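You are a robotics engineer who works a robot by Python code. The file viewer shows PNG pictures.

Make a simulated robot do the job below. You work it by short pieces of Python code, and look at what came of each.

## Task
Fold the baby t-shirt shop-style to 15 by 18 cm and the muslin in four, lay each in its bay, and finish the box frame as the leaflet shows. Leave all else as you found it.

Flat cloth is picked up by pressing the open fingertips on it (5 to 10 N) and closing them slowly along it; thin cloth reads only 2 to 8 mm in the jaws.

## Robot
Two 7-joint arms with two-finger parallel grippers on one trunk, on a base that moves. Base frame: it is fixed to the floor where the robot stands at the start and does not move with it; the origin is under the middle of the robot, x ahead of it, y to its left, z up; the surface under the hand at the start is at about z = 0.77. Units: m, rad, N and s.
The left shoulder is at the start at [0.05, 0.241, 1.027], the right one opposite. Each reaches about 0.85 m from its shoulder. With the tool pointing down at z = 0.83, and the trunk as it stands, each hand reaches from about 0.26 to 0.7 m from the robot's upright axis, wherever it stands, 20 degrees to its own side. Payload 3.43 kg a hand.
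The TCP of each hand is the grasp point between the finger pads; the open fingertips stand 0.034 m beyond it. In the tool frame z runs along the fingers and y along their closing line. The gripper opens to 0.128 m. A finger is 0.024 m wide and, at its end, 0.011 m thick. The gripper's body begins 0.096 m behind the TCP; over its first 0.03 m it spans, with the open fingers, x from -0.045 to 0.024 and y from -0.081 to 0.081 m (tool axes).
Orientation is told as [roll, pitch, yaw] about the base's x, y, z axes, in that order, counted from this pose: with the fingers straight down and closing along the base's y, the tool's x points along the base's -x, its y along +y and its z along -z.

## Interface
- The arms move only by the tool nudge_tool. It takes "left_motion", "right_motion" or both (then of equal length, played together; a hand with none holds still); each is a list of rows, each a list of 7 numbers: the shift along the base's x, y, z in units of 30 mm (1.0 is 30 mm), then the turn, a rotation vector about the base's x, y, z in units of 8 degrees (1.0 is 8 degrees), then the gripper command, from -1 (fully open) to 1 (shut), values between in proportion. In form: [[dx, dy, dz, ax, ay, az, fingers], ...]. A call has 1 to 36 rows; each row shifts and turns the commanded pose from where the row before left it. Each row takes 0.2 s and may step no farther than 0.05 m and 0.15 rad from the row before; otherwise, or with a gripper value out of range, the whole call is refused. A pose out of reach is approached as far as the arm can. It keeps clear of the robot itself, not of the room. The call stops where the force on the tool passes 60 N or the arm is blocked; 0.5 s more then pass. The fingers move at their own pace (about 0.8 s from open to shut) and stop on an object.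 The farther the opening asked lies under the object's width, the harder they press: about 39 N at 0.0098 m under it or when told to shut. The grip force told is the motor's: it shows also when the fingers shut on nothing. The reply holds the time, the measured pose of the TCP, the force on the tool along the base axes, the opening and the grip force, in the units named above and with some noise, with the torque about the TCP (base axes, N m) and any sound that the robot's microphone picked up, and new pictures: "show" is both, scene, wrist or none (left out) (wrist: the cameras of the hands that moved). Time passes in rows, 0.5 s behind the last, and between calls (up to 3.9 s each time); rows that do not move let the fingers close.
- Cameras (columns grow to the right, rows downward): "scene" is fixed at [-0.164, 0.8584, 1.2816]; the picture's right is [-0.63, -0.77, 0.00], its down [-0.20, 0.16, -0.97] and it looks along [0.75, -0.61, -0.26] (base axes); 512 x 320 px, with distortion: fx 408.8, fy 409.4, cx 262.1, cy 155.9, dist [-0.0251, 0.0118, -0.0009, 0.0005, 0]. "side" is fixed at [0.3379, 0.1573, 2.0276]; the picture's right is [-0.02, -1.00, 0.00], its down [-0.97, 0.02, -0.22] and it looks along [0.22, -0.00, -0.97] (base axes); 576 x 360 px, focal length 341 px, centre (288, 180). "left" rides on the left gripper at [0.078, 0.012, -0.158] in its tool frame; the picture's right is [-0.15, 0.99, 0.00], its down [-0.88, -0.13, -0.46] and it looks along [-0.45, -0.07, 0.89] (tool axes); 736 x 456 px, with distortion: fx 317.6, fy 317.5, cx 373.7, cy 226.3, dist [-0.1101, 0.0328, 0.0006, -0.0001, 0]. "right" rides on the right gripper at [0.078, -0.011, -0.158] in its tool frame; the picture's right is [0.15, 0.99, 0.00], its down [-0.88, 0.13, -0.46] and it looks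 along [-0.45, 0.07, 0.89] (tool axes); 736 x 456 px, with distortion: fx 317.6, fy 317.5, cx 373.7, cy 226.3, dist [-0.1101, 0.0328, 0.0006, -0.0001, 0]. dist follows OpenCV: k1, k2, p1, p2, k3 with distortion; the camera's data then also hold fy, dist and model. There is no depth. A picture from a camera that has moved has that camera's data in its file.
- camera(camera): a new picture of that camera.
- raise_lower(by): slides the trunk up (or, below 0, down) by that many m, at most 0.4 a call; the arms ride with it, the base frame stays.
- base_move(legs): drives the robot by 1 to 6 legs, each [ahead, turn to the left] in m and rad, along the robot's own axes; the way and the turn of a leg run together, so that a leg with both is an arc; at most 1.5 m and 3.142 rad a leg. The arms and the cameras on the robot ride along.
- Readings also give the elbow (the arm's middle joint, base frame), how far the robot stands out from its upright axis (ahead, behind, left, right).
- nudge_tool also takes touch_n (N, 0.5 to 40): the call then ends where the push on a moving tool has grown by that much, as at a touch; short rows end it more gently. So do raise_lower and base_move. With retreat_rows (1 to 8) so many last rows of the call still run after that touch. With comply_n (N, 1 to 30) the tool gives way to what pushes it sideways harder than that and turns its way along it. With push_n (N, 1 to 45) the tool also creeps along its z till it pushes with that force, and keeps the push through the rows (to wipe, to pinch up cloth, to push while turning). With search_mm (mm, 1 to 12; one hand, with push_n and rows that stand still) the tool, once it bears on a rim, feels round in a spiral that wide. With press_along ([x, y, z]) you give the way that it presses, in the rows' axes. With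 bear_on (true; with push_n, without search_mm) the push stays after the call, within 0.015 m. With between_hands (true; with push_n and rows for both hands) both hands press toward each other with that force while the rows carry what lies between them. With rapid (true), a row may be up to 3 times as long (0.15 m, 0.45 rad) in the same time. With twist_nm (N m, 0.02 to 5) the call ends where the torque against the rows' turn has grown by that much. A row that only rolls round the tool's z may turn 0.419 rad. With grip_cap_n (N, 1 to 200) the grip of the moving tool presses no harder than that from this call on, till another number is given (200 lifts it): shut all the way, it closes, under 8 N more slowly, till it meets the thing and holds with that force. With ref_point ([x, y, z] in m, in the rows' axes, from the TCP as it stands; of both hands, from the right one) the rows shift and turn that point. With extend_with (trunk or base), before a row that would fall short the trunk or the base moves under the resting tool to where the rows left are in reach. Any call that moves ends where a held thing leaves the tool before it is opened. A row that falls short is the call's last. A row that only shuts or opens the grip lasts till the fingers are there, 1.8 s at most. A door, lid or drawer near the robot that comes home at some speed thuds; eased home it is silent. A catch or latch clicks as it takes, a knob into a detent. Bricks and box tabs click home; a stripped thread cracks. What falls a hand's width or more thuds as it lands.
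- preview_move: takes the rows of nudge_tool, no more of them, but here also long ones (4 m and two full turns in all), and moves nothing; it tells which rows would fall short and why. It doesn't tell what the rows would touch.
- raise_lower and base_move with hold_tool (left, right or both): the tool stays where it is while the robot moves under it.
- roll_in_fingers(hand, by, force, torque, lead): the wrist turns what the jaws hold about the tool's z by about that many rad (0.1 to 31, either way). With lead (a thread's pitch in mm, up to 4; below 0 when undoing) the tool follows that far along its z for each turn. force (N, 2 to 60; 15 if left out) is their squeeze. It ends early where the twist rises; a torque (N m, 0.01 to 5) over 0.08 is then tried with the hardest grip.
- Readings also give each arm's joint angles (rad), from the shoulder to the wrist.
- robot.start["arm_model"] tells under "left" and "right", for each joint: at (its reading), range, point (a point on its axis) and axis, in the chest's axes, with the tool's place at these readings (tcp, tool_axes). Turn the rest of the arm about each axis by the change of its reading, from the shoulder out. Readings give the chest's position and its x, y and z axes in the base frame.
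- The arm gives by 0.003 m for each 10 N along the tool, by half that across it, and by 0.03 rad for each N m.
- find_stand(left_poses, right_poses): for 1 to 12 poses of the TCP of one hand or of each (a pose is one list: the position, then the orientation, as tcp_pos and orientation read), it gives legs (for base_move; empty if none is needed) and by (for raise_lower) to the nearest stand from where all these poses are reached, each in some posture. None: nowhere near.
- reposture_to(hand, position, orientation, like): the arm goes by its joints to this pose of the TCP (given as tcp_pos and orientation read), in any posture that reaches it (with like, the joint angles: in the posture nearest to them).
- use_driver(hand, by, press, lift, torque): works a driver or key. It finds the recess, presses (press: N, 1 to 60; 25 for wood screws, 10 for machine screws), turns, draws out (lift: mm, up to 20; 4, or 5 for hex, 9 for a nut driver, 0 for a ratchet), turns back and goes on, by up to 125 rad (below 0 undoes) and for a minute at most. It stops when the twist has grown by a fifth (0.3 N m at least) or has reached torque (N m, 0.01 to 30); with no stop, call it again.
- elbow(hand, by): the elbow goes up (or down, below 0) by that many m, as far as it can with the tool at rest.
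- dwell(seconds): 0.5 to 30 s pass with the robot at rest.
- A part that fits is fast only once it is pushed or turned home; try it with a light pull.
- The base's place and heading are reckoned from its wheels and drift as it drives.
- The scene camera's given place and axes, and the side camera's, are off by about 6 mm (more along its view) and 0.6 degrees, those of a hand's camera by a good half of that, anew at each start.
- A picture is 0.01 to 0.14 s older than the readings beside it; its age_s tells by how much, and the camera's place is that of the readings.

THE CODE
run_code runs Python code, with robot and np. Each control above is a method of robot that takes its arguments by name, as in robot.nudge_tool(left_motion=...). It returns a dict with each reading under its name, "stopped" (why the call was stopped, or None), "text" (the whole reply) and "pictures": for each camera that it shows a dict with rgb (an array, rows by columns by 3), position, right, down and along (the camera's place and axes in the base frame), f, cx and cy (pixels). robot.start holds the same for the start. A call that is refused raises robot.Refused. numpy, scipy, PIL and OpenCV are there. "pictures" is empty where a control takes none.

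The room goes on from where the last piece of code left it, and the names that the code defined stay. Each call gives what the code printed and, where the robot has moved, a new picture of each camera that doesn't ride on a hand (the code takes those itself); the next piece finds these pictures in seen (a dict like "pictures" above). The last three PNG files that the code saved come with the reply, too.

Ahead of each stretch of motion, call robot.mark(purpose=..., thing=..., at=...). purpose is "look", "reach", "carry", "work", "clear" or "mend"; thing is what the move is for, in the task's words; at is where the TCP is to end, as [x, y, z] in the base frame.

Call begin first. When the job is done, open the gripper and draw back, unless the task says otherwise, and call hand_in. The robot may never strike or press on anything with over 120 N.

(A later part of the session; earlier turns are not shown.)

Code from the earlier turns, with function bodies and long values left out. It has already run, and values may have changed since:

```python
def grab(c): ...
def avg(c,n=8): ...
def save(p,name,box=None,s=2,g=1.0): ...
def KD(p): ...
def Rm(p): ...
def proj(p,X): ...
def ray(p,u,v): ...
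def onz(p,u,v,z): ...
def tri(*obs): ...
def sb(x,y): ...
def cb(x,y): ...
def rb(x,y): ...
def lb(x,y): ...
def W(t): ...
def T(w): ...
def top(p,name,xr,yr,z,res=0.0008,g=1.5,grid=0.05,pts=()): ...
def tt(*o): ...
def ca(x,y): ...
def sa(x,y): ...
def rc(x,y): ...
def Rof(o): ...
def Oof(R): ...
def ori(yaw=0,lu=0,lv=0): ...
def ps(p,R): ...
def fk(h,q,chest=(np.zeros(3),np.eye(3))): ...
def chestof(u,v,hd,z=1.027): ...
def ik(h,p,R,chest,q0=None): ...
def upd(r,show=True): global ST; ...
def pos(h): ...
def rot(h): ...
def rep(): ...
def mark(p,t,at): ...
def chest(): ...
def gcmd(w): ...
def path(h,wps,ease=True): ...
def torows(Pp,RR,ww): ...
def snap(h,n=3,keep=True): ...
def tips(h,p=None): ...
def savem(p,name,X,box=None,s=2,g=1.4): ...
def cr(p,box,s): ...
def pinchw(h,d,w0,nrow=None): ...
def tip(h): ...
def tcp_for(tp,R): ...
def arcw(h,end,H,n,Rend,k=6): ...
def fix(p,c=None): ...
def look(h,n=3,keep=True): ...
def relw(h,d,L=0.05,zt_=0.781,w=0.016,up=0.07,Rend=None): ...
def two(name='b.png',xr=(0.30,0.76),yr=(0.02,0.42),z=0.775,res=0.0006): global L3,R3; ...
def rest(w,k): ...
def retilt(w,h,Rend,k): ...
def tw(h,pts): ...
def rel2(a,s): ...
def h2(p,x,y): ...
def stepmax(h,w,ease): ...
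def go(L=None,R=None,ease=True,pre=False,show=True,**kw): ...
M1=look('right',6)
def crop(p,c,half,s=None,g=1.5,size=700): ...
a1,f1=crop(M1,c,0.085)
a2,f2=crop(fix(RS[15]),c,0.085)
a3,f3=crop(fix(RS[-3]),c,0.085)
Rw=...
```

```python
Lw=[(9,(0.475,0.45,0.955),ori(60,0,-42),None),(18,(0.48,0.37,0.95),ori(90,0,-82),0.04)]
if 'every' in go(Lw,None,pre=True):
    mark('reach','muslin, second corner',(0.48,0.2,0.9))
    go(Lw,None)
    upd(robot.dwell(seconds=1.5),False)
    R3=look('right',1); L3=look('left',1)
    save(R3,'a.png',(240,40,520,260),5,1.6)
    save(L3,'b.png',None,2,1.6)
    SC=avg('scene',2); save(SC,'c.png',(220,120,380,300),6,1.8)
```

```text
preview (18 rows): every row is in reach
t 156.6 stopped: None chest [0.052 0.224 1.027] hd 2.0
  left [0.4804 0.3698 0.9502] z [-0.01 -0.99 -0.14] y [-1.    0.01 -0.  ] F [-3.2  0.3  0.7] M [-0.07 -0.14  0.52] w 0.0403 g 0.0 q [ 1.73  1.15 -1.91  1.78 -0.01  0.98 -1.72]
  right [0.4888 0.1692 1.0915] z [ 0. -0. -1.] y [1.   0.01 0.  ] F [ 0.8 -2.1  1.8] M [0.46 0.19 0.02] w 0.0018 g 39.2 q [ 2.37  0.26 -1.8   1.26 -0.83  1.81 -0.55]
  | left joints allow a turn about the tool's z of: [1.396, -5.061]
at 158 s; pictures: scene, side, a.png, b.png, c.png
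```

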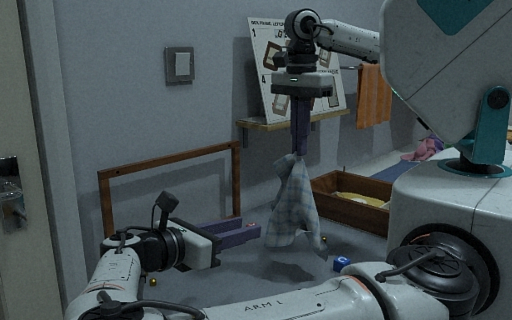

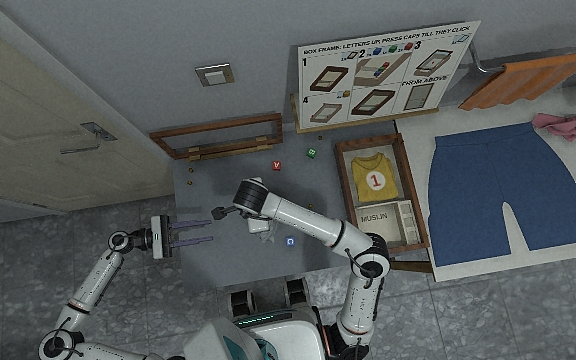

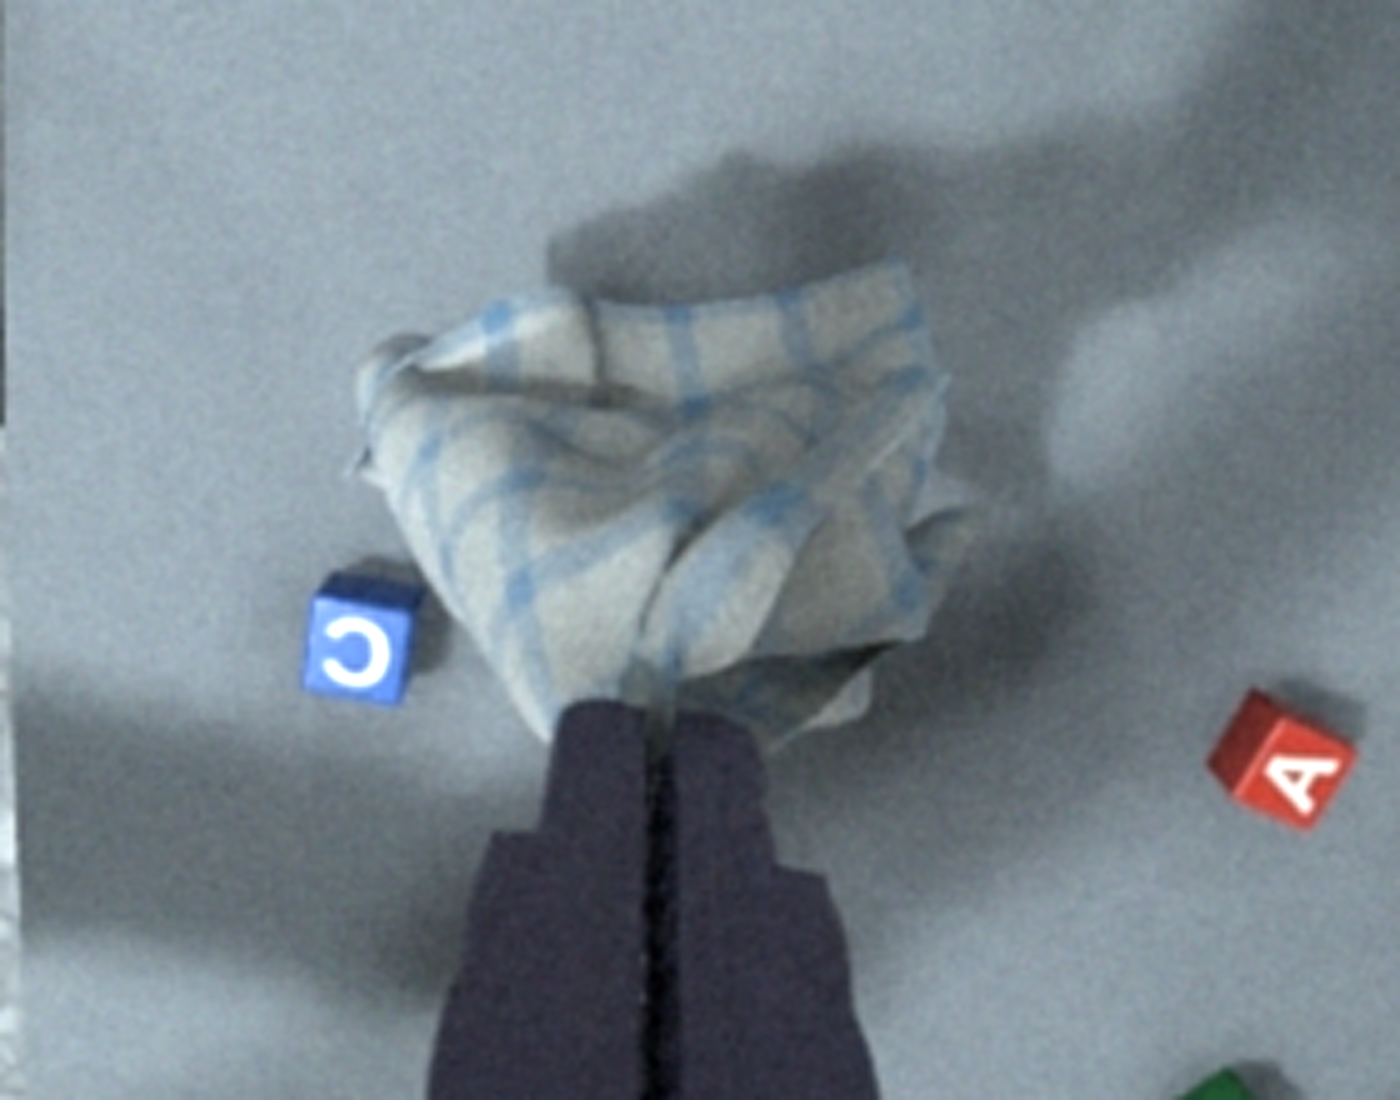

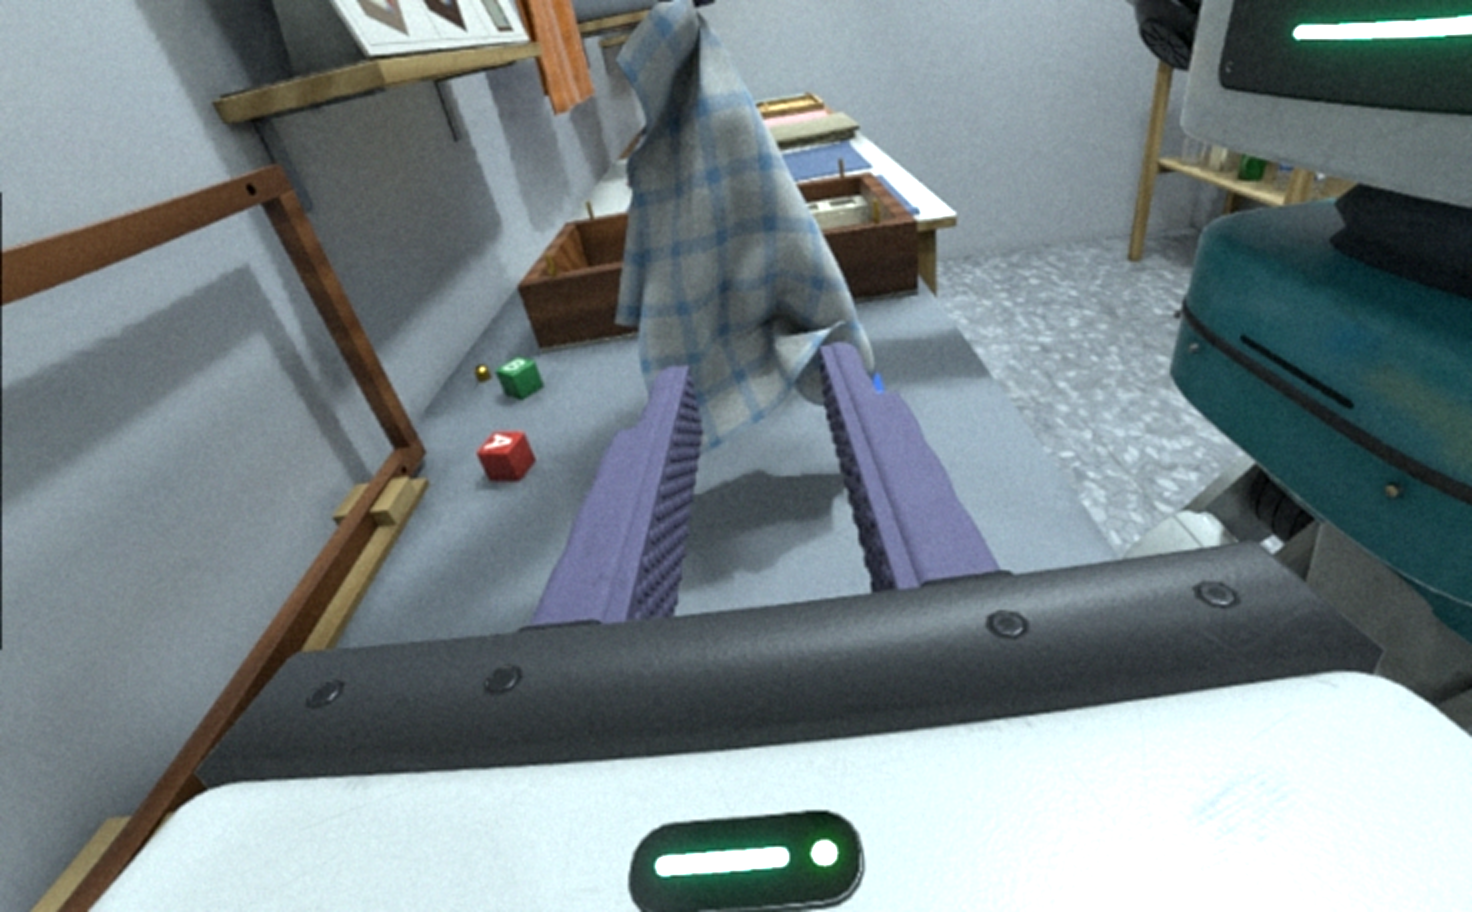

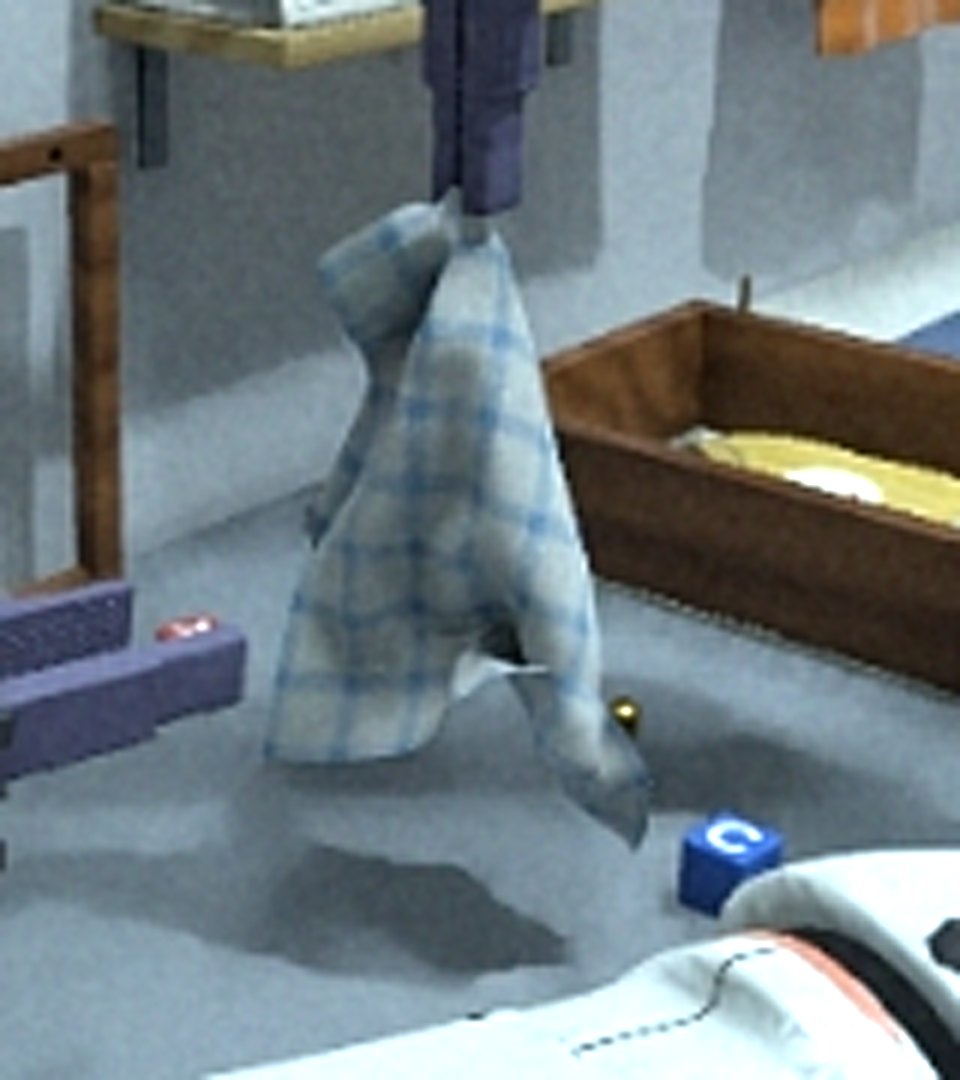

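```python
Rw=tw('right',[(12,(0.425,0.24,1.045),ori(0),None),(17,(0.44,0.25,1.0),ori(0),None),(25,(0.53,0.25,0.90),ori(0,8),None),(34,(0.63,0.25,0.805),ori(0,20),None)])
Lw=[(10,(0.48,0.47,0.95),ori(70,0,-50),None),(22,(0.44,0.47,0.95),ori(45,0,-5),None),(34,(0.42,0.46,0.94),ori(45,0,0),0.022)]
if 'every' in go(Lw,Rw,pre=True):
    mark('work','muslin, lay it out',Rw[-1][1])
    go(Lw,Rw)
    R3=look('right',2); L3=look('left',2)
    save(L3,'a.png',None,2,1.5)
    top(avg('side',6),'b.png',(0.30,0.72),(0.05,0.48),0.778,0.0005,grid=0.02)
    save(avg('scene',3),'c.png',(180,200,380,320),7,1.8)
```

```text
Traceback (most recent call last):
  File "code53", line 4, in <module>
    if 'every' in go(Lw,Rw,pre=True):
                  ~~^^^^^^^^^^^^^^^^
  File "code46", line 13, in go
    t=robot.preview_move(**a)['text']; print('preview (%d rows):'%len(list(a.values())[0]),t); return t
      ~~~~~~~~~~~~~~~~~~^^^^^
Refused: the rows must be a list of 1 to 36 entries
at 158 s; pictures: none, as the robot has not moved
```

```python
Rw=tw('right',[(14,(0.425,0.24,1.045),ori(0),None)])
Lw=[(14,(0.46,0.48,0.95),ori(65,0,-30),None)]
if 'every' in go(Lw,Rw,pre=True):
    mark('work','muslin, lay it out',(0.62,0.25,0.837))
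    go(Lw,Rw,show=False)
    save(avg('scene',1),'b.png',(200,120,400,320),5,1.8)
    Rw=tw('right',[(5,(0.44,0.25,1.0),ori(0),None),(13,(0.53,0.25,0.90),ori(0,8),None),(22,(0.63,0.25,0.805),ori(0,20),None)])
    Lw=[(12,(0.44,0.47,0.95),ori(45,0,-5),None),(22,(0.42,0.46,0.94),ori(45,0,0),0.022)]
    if 'every' in go(Lw,Rw,pre=True):
        go(Lw,Rw)
        R3=look('right',2); L3=look('left',2)
        save(L3,'a.png',None,2,1.5)
        save(R3,'c.png',None,2,1.5)
```

```text
preview (15 rows): every row is in reach
preview (22 rows): every row is in reach
t 166.7 stopped: None chest [0.052 0.224 1.028] hd 2.0
  left [0.4201 0.4599 0.9403] z [ 0.01 -0.01 -1.  ] y [-0.71  0.71 -0.01] F [-1.2 -1.  -0.9] M [ 0.17 -0.13  0.09] w 0.0223 g 0.1 q [ 2.36  0.89 -2.01  2.02 -1.06  1.55 -1.37]
  right [0.6182 0.2504 0.838 ] z [ 0.34 -0.   -0.94] y [ 0.  1. -0.] F [-0.1  0.8 -0.4] M [-0.2   0.03  0.04] w 0.0018 g 39.6 q [ 1.88  0.1  -1.91  1.33 -1.53  1.25 -1.87]
  | left joints allow a turn about the tool's z of: [1.745, -4.538] | right joints allow a turn about the tool's z of: [4.887, -1.047]
at 167 s; pictures: scene, side, b.png, a.png, c.png
```

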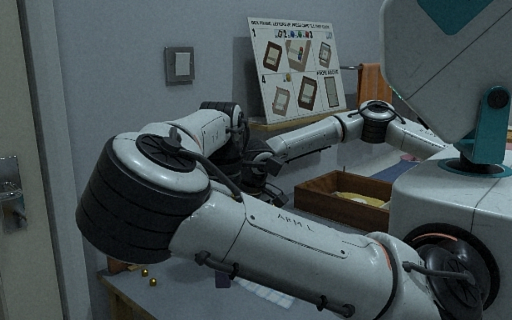

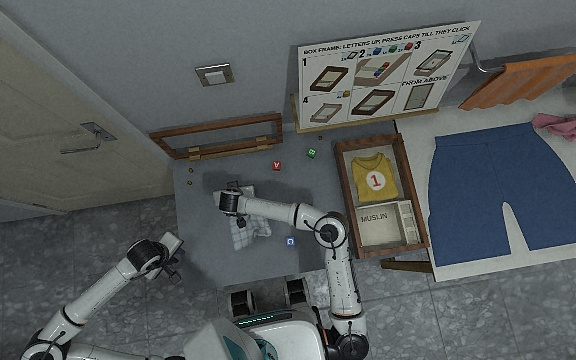

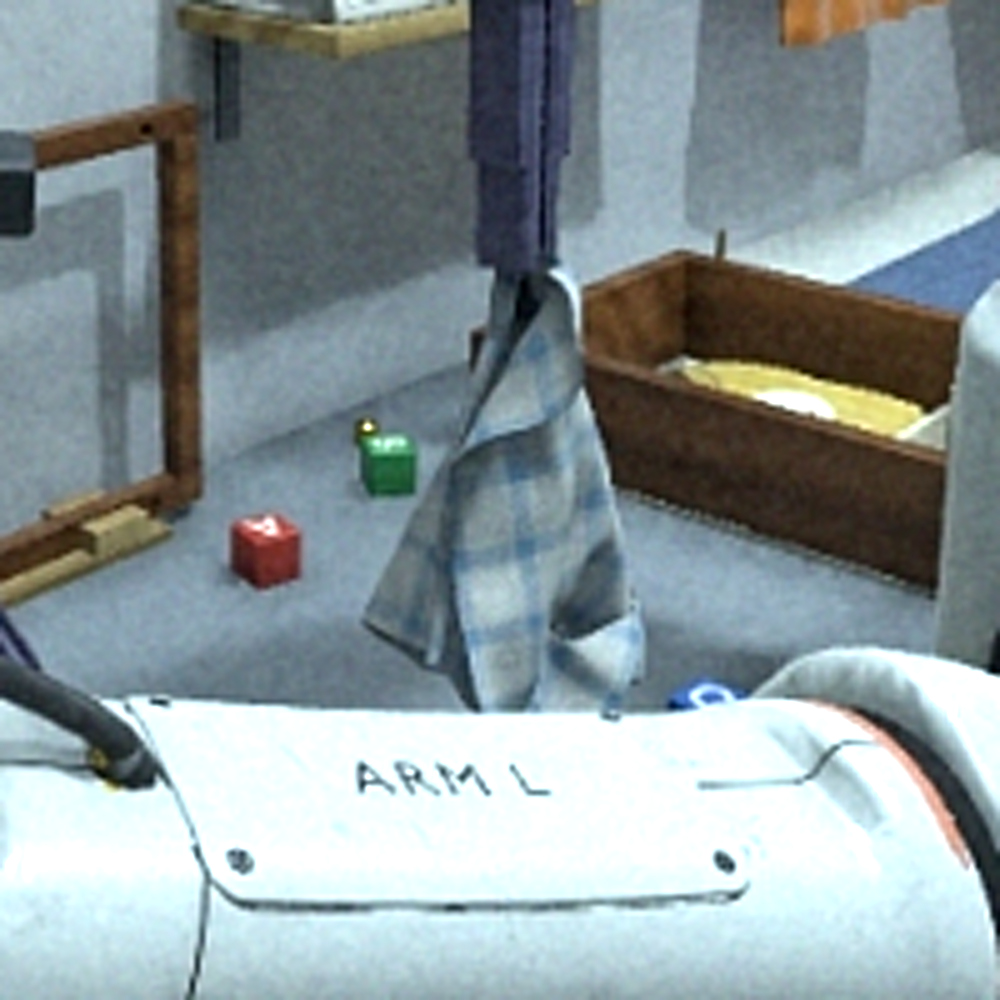

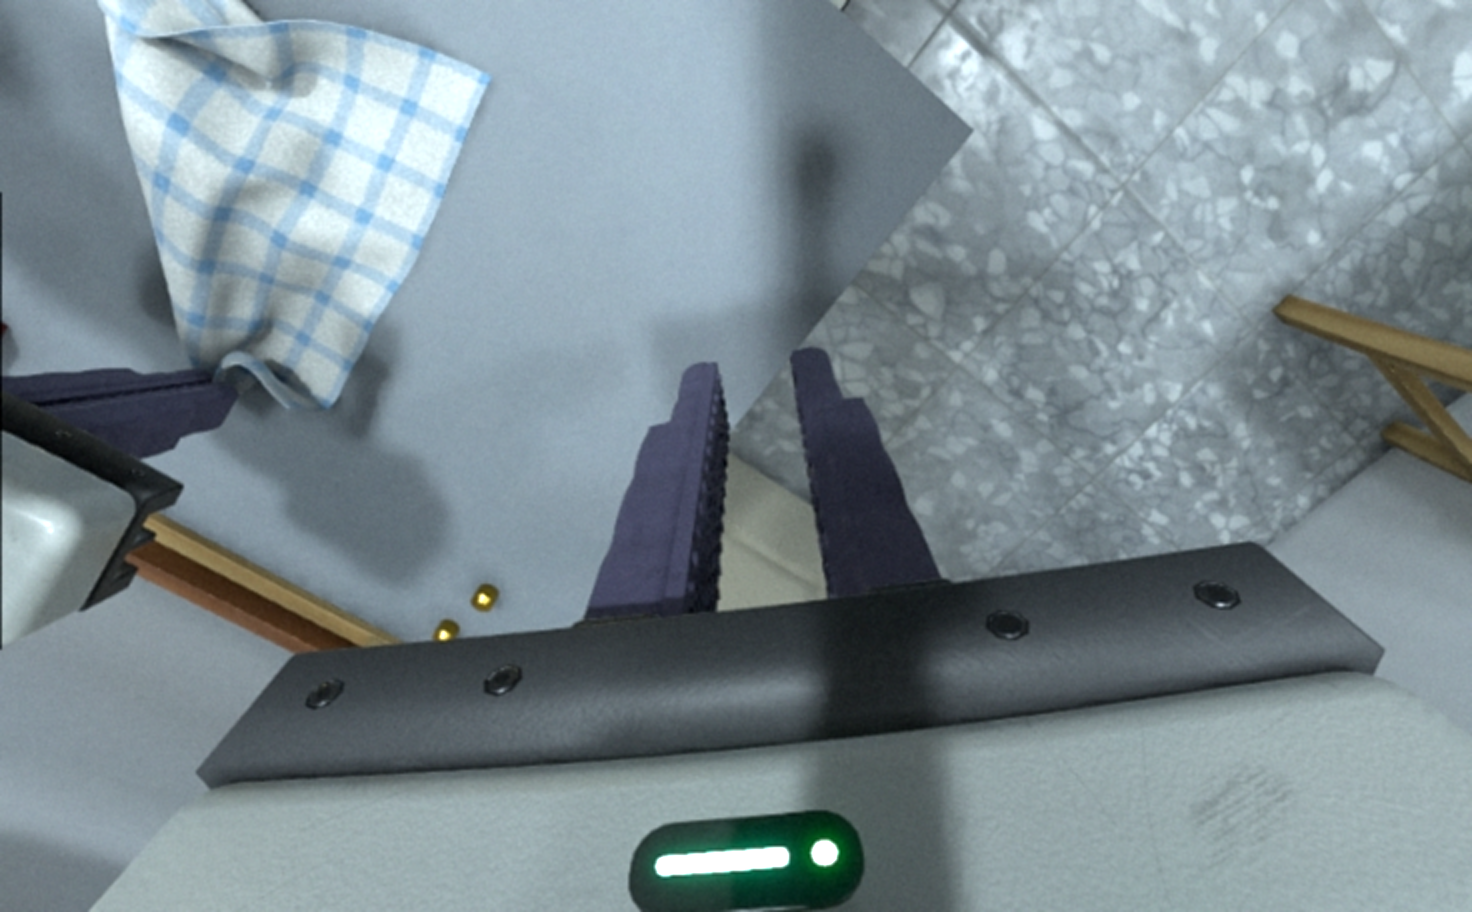

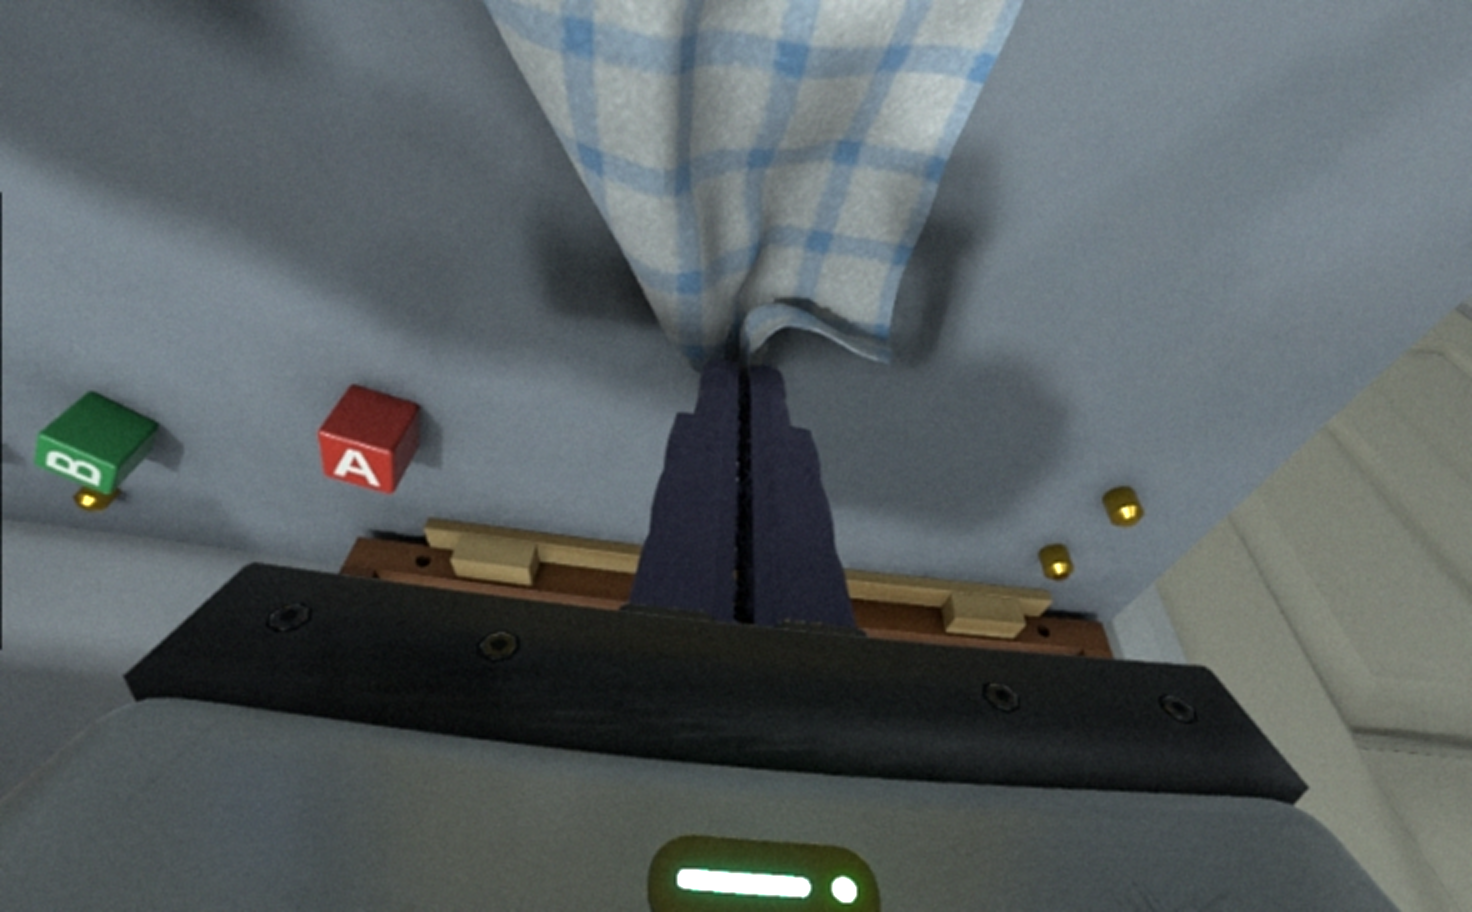

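```python
a=tip('right')
Rw=tw('right',[(1,a,ori(0,20),0.016),(3,a,ori(0,20),0.02),(8,a+[-0.015,0,0.07],ori(0,14),0.022),(20,(0.45,0.15,0.885),ori(-60),0.022)])
Lw=[(8,None,None,None),(20,(0.41,0.37,0.915),ori(60),0.022)]
if 'every' in go(Lw,Rw,pre=True):
    mark('reach','muslin, near corners',(0.42,0.16,0.805))
    go(Lw,Rw)
    two('a.png',(0.34,0.70),(0.08,0.40),0.774,0.00045)
    save(L3,'b.png',None,2,1.5); save(R3,'c.png',None,2,1.5)
```

```text
preview (20 rows): every row is in reach
t 171.2 stopped: None chest [0.052 0.224 1.028] hd 2.0
  left [0.4093 0.37   0.9148] z [-0.  0. -1.] y [-0.86  0.5   0.  ] F [-1.8  0.2  0.8] M [-0.01 -0.28 -0.02] w 0.0223 g 0.1 q [ 2.34  0.61 -2.02  2.04 -1.    1.36 -0.91]
  right [0.4499 0.1497 0.9189] z [ 0.01  0.   -1.  ] y [0.87 0.5  0.01] F [1.4 0.9 0.5] M [-0.3   0.37 -0.09] w 0.022 g 0.1 q [ 2.14  0.49 -1.83  1.86 -1.09  1.47 -0.78]
  | left joints allow a turn about the tool's z of: [2.269, -4.363] | right joints allow a turn about the tool's z of: [4.363, -2.269]
at 171 s; pictures: scene, side, a.png, b.png, c.png
```

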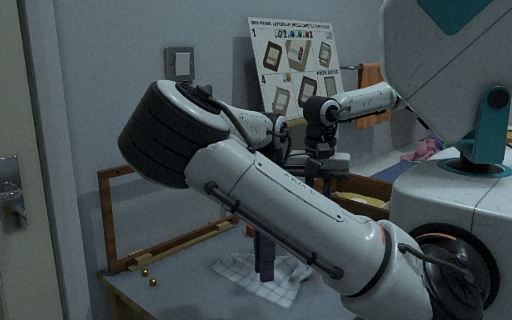

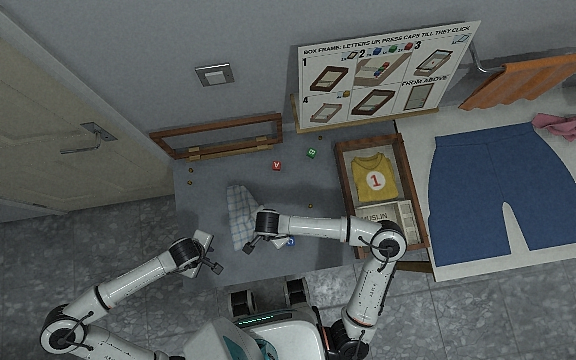

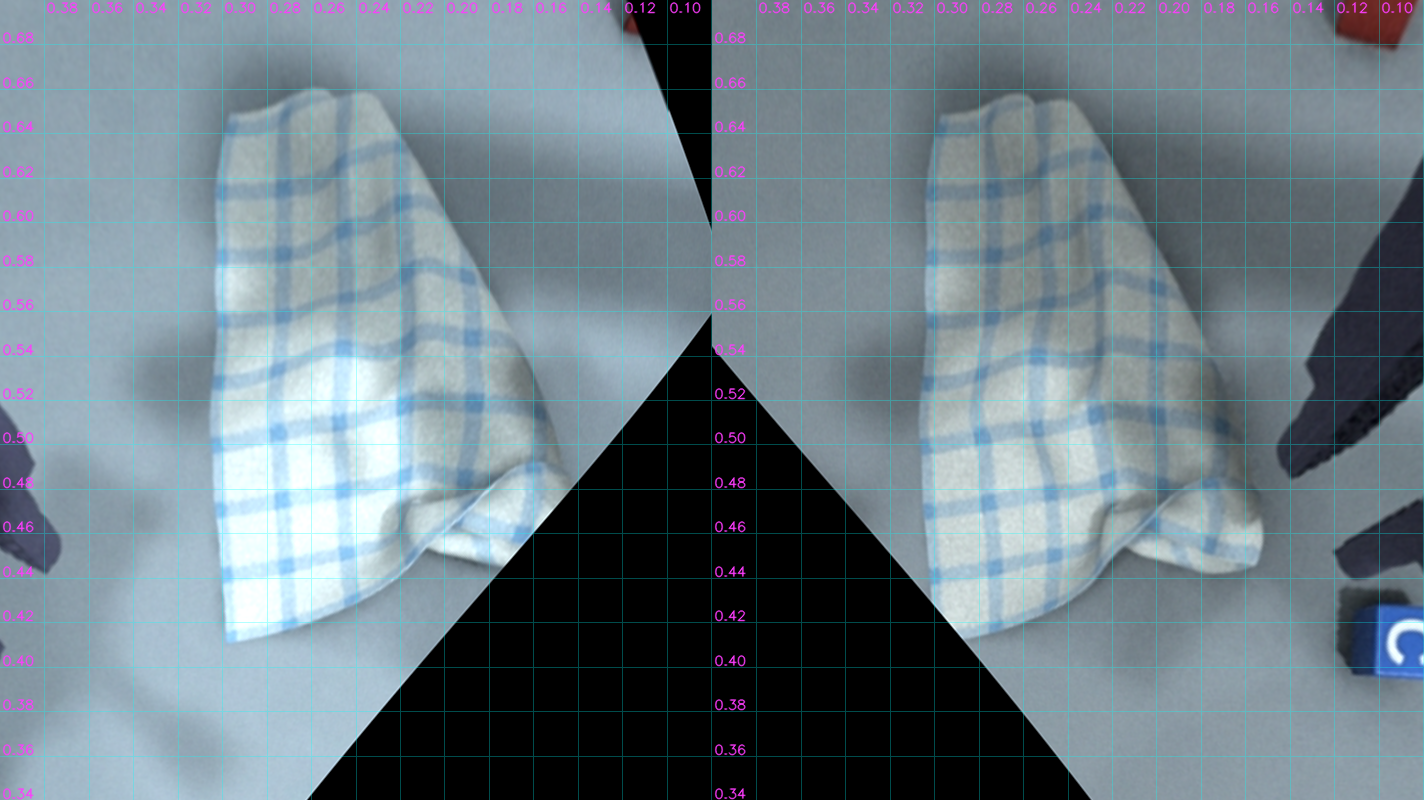

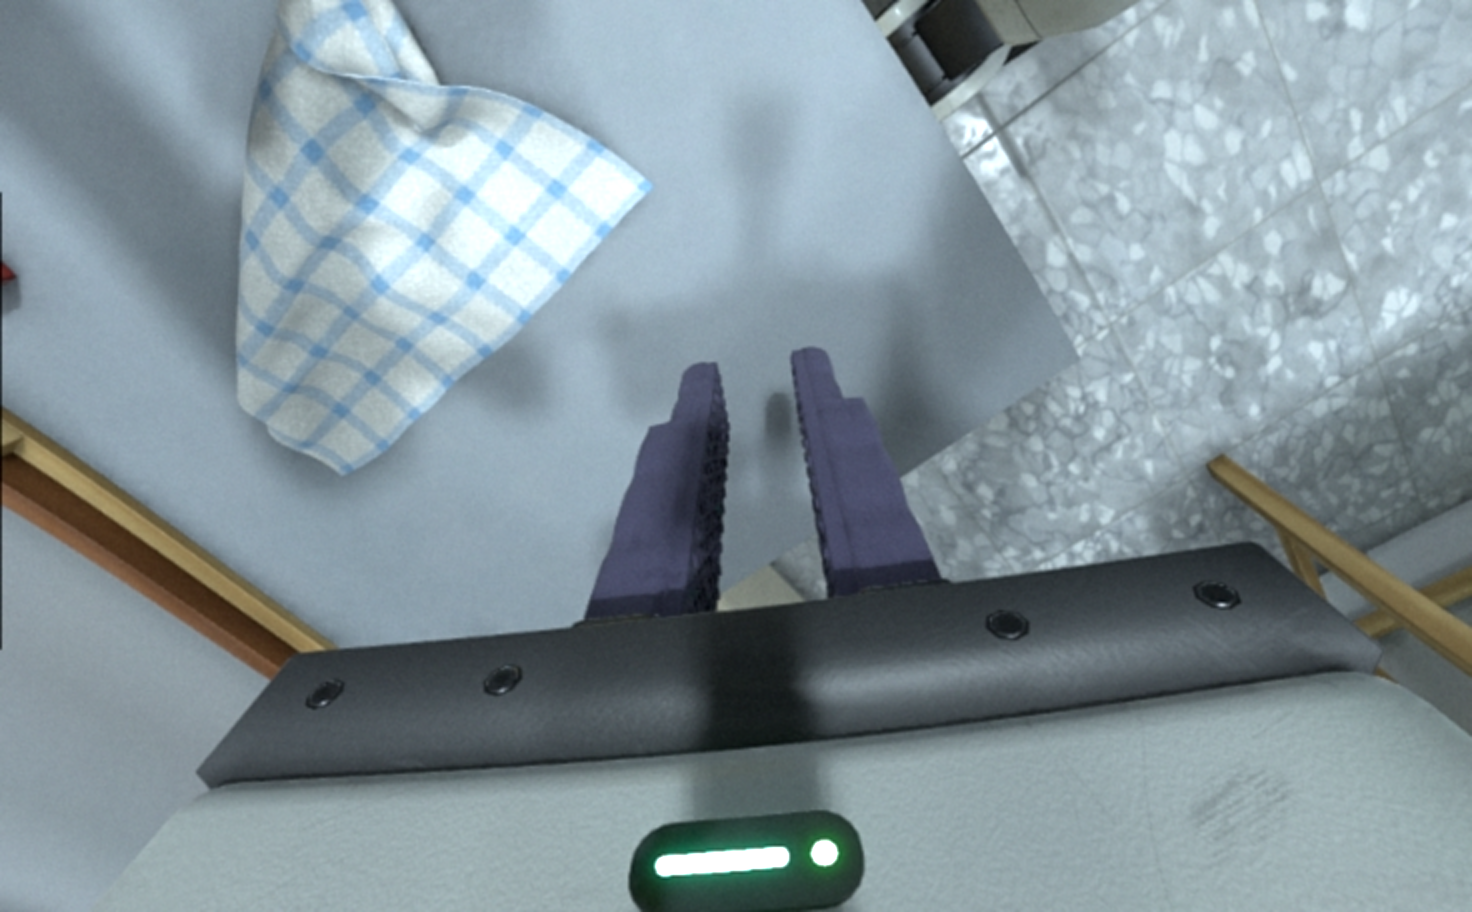

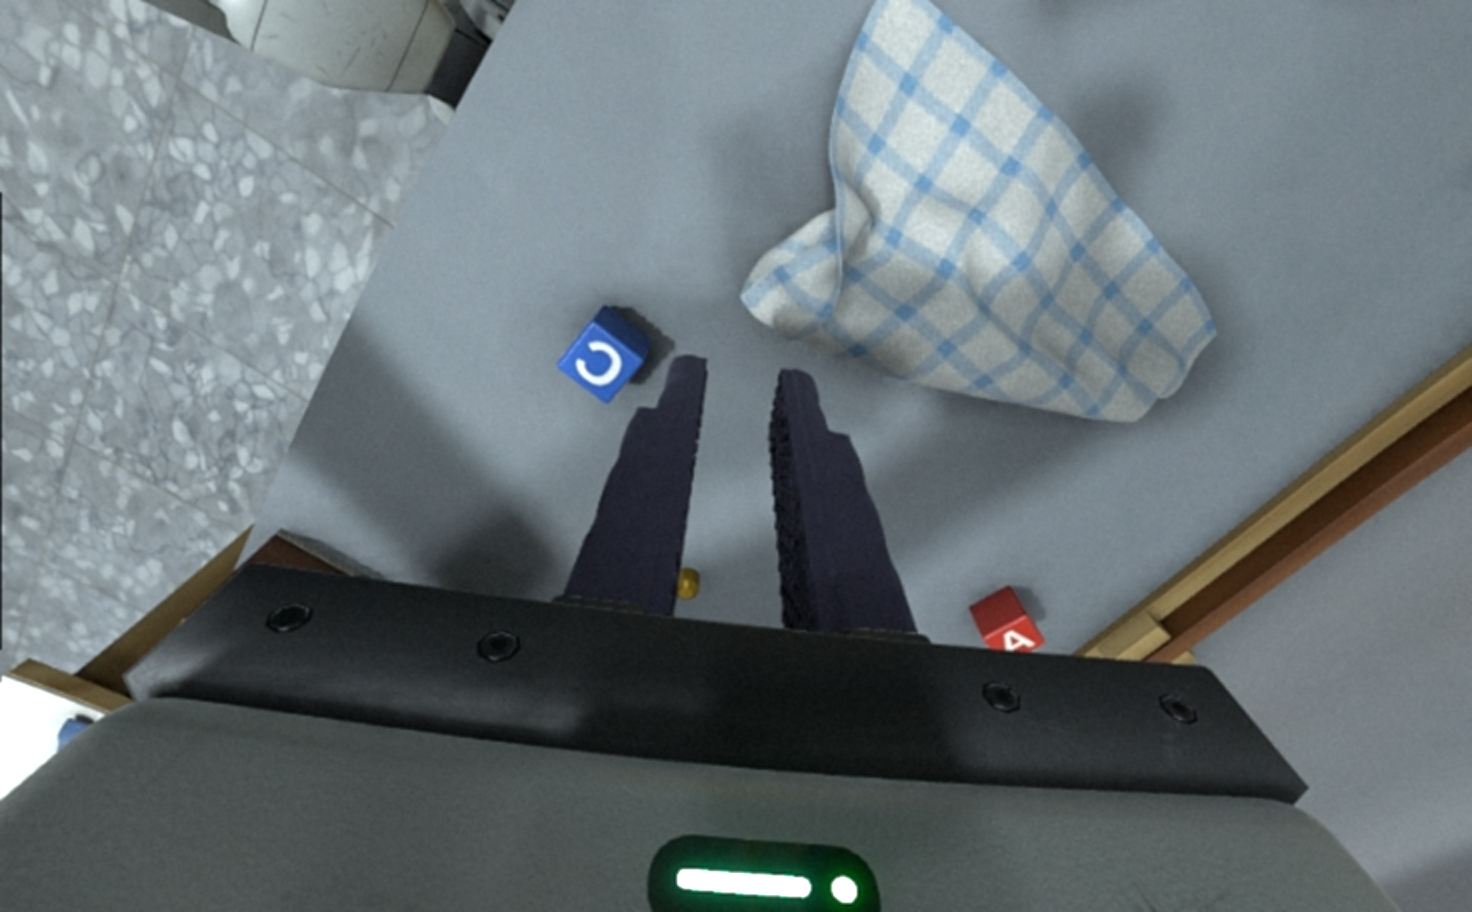

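```python
Lw=tw('left',[(9,(0.60,0.33,0.87),ori(10),0.02),(15,(0.628,0.285,0.812),ori(0),None)])
Rw=tw('right',[(5,(0.43,0.17,0.88),ori(-40),0.02),(11,(0.428,0.26,0.84),ori(-5),None),(15,(0.428,0.283,0.80),ori(0),None)])
if 'every' in go(Lw,Rw,pre=True):
    mark('reach','muslin, both left corners',(0.63,0.283,0.805))
    Lp=L3
    go(Lw,Rw)
    two('a.png',(0.38,0.70),(0.16,0.36),0.774,0.0003)
    save(L3,'b.png',(200,0,560,300),3,1.5)
```

```text
preview (15 rows): every row is in reach
t 174.7 stopped: None chest [0.052 0.224 1.027] hd 2.0
  left [0.6284 0.285  0.846 ] z [ 0.  0. -1.] y [-0.  1.  0.] F [-1.8  0.5 -0.4] M [-0.22 -0.38  0.02] w 0.0223 g 0.0 q [ 1.82  0.05 -1.9   0.89 -1.18  1.49 -2.39]
  right [0.4282 0.2834 0.834 ] z [-0.   -0.01 -1.  ] y [ 0.    1.   -0.01] F [-0.1  0.3  1.5] M [-0.12  0.08  0.04] w 0.022 g 0.0 q [ 1.89  0.08 -1.77  1.67 -1.26  1.39 -1.58]
  | left joints allow a turn about the tool's z of: [0.524, -5.585] | right joints allow a turn about the tool's z of: [4.887, -1.396]
at 175 s; pictures: scene, side, a.png, b.png
```

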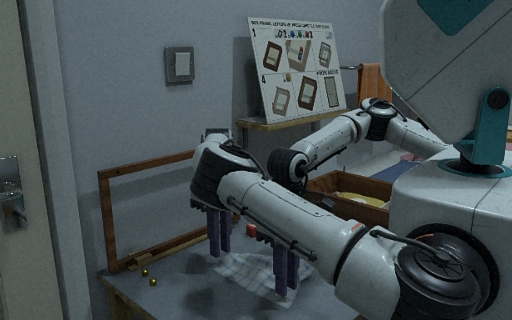

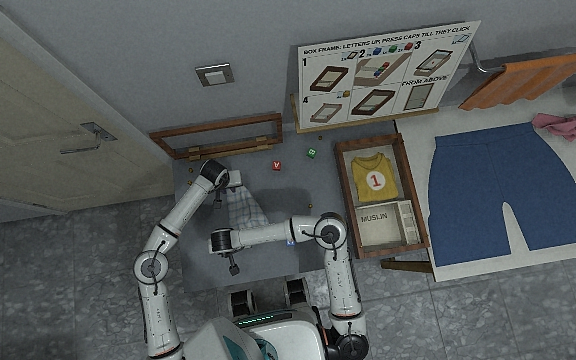

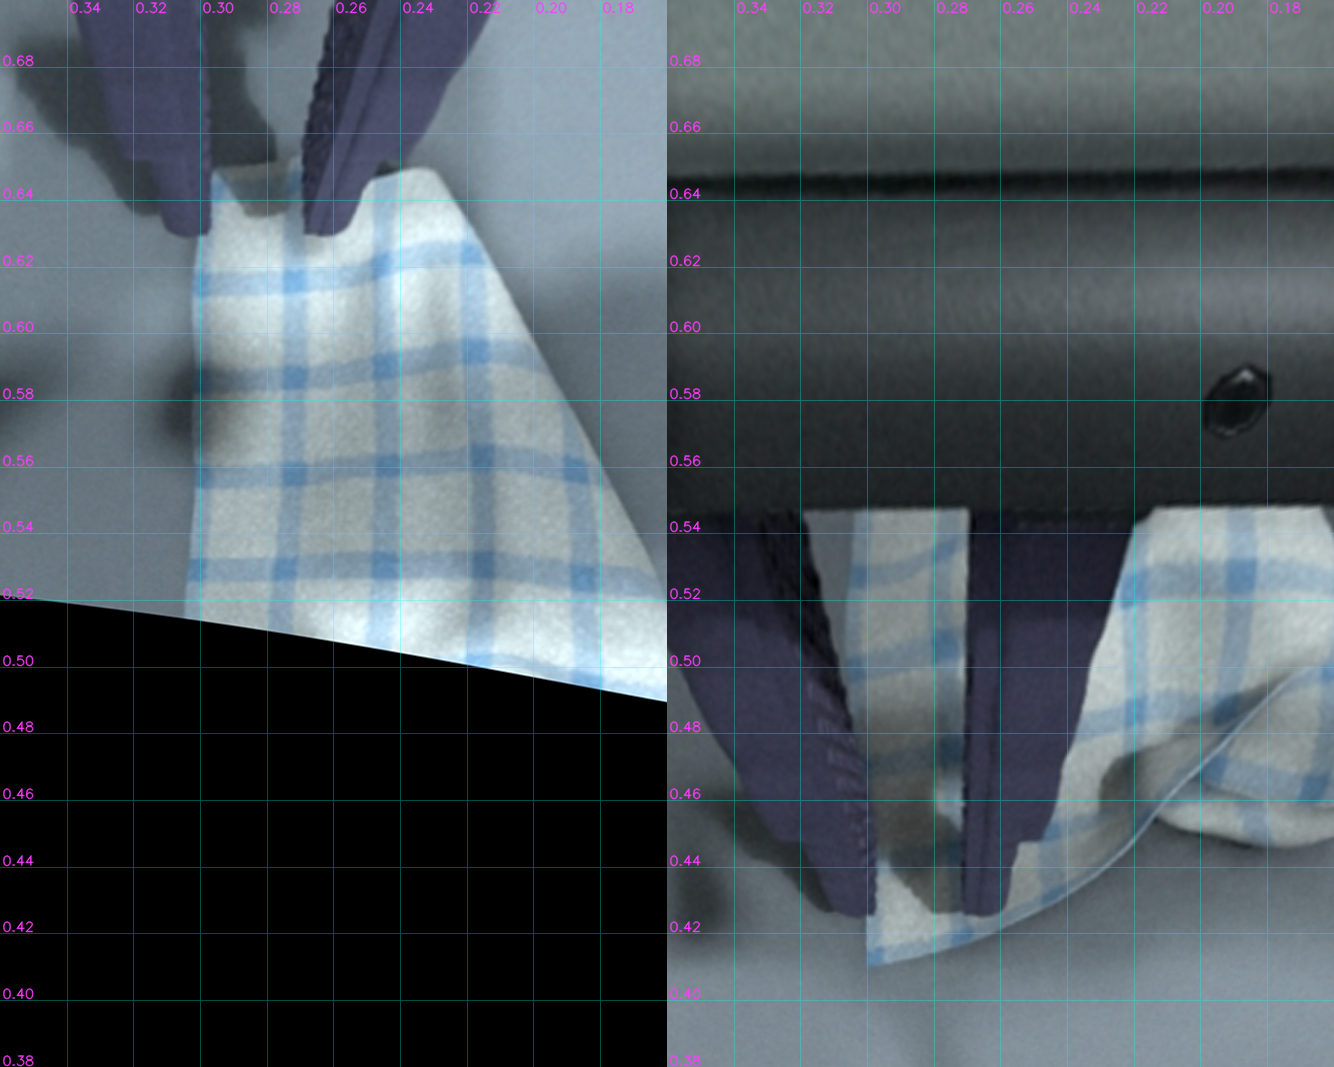

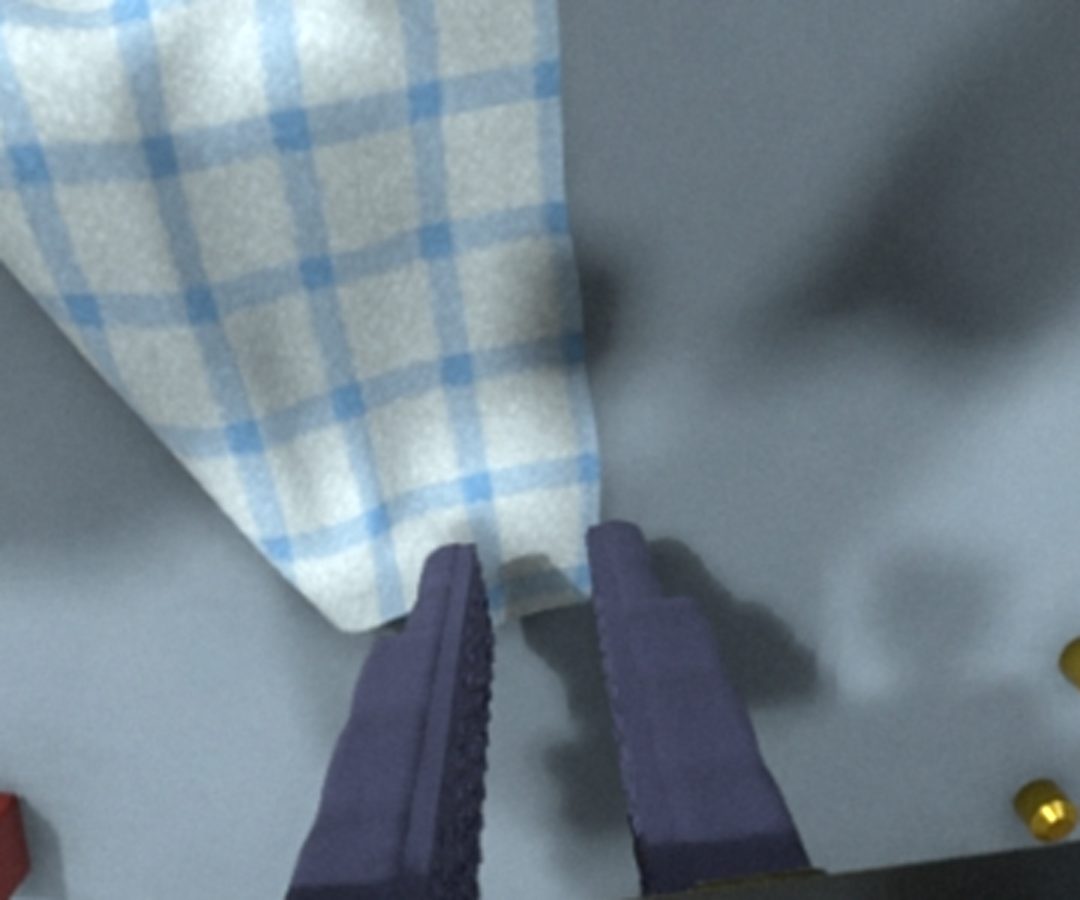

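```python
go(tw('left',[(6,(0.635,0.281,0.7745),ori(0),None)]),tw('right',[(6,(0.428,0.283,0.7745),ori(0),None)]),show=False)
mark('work','muslin, pinch both corners',(0.635,0.272,0.805))
go([(4,None,None,None)],[(4,None,None,None)],ease=False,push_n=7)
go(pinchw('left',(0,-1,0),0.022,3),pinchw('right',(0,-1,0),0.022,3),ease=False,push_n=7)
L3=look('left',2,False);R3=look('right',2,False)
save(L3,'a.png',(200,40,560,300),3,1.5); save(R3,'b.png',(200,40,560,300),3,1.5)
```

```text
t 177.6 stopped: None chest [0.051 0.224 1.027] hd 2.0
  left [0.6348 0.2806 0.8051] z [ 0. -0. -1.] y [ 0.  1. -0.] F [-1.9 -1.1  8.7] M [ 0.25 -0.19  0.06] w 0.0198 g 0.0 q [ 1.74  0.02 -1.91  0.84 -1.22  1.44 -2.41]
  right [0.4278 0.2827 0.8059] z [ 0.    0.01 -1.  ] y [-0.  1.  0.] F [ 2.3 -0.5  7.6] M [-0.05  0.6  -0.01] w 0.0198 g 0.1 q [ 1.84  0.09 -1.8   1.69 -1.32  1.33 -1.57]
  | left joints allow a turn about the tool's z of: [0.524, -5.585] | right joints allow a turn about the tool's z of: [4.887, -1.396]
t 179.2 stopped: None chest [0.051 0.224 1.027] hd 2.0
  left [0.6351 0.2735 0.8051] z [ 0.  0. -1.] y [-0.  1.  0.] F [-0.7  3.   8.1] M [-0.17 -0.07  0.12] w 0.0007 g 38.5 q [ 1.74 -0.   -1.91  0.81 -1.22  1.44 -2.41]
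  right [0.428  0.2759 0.8059] z [-0.    0.01 -1.  ] y [-0.    1.    0.01] F [1.2 2.7 6.8] M [-0.15  0.29 -0.03] w 0.0 g 30.3 q [ 1.84  0.11 -1.81  1.71 -1.32  1.33 -1.57]
  | left joints allow a turn about the tool's z of: [0.524, -5.585] | right joints allow a turn about the tool's z of: [5.061, -1.396]
at 179 s; pictures: scene, side, a.png, b.png
```

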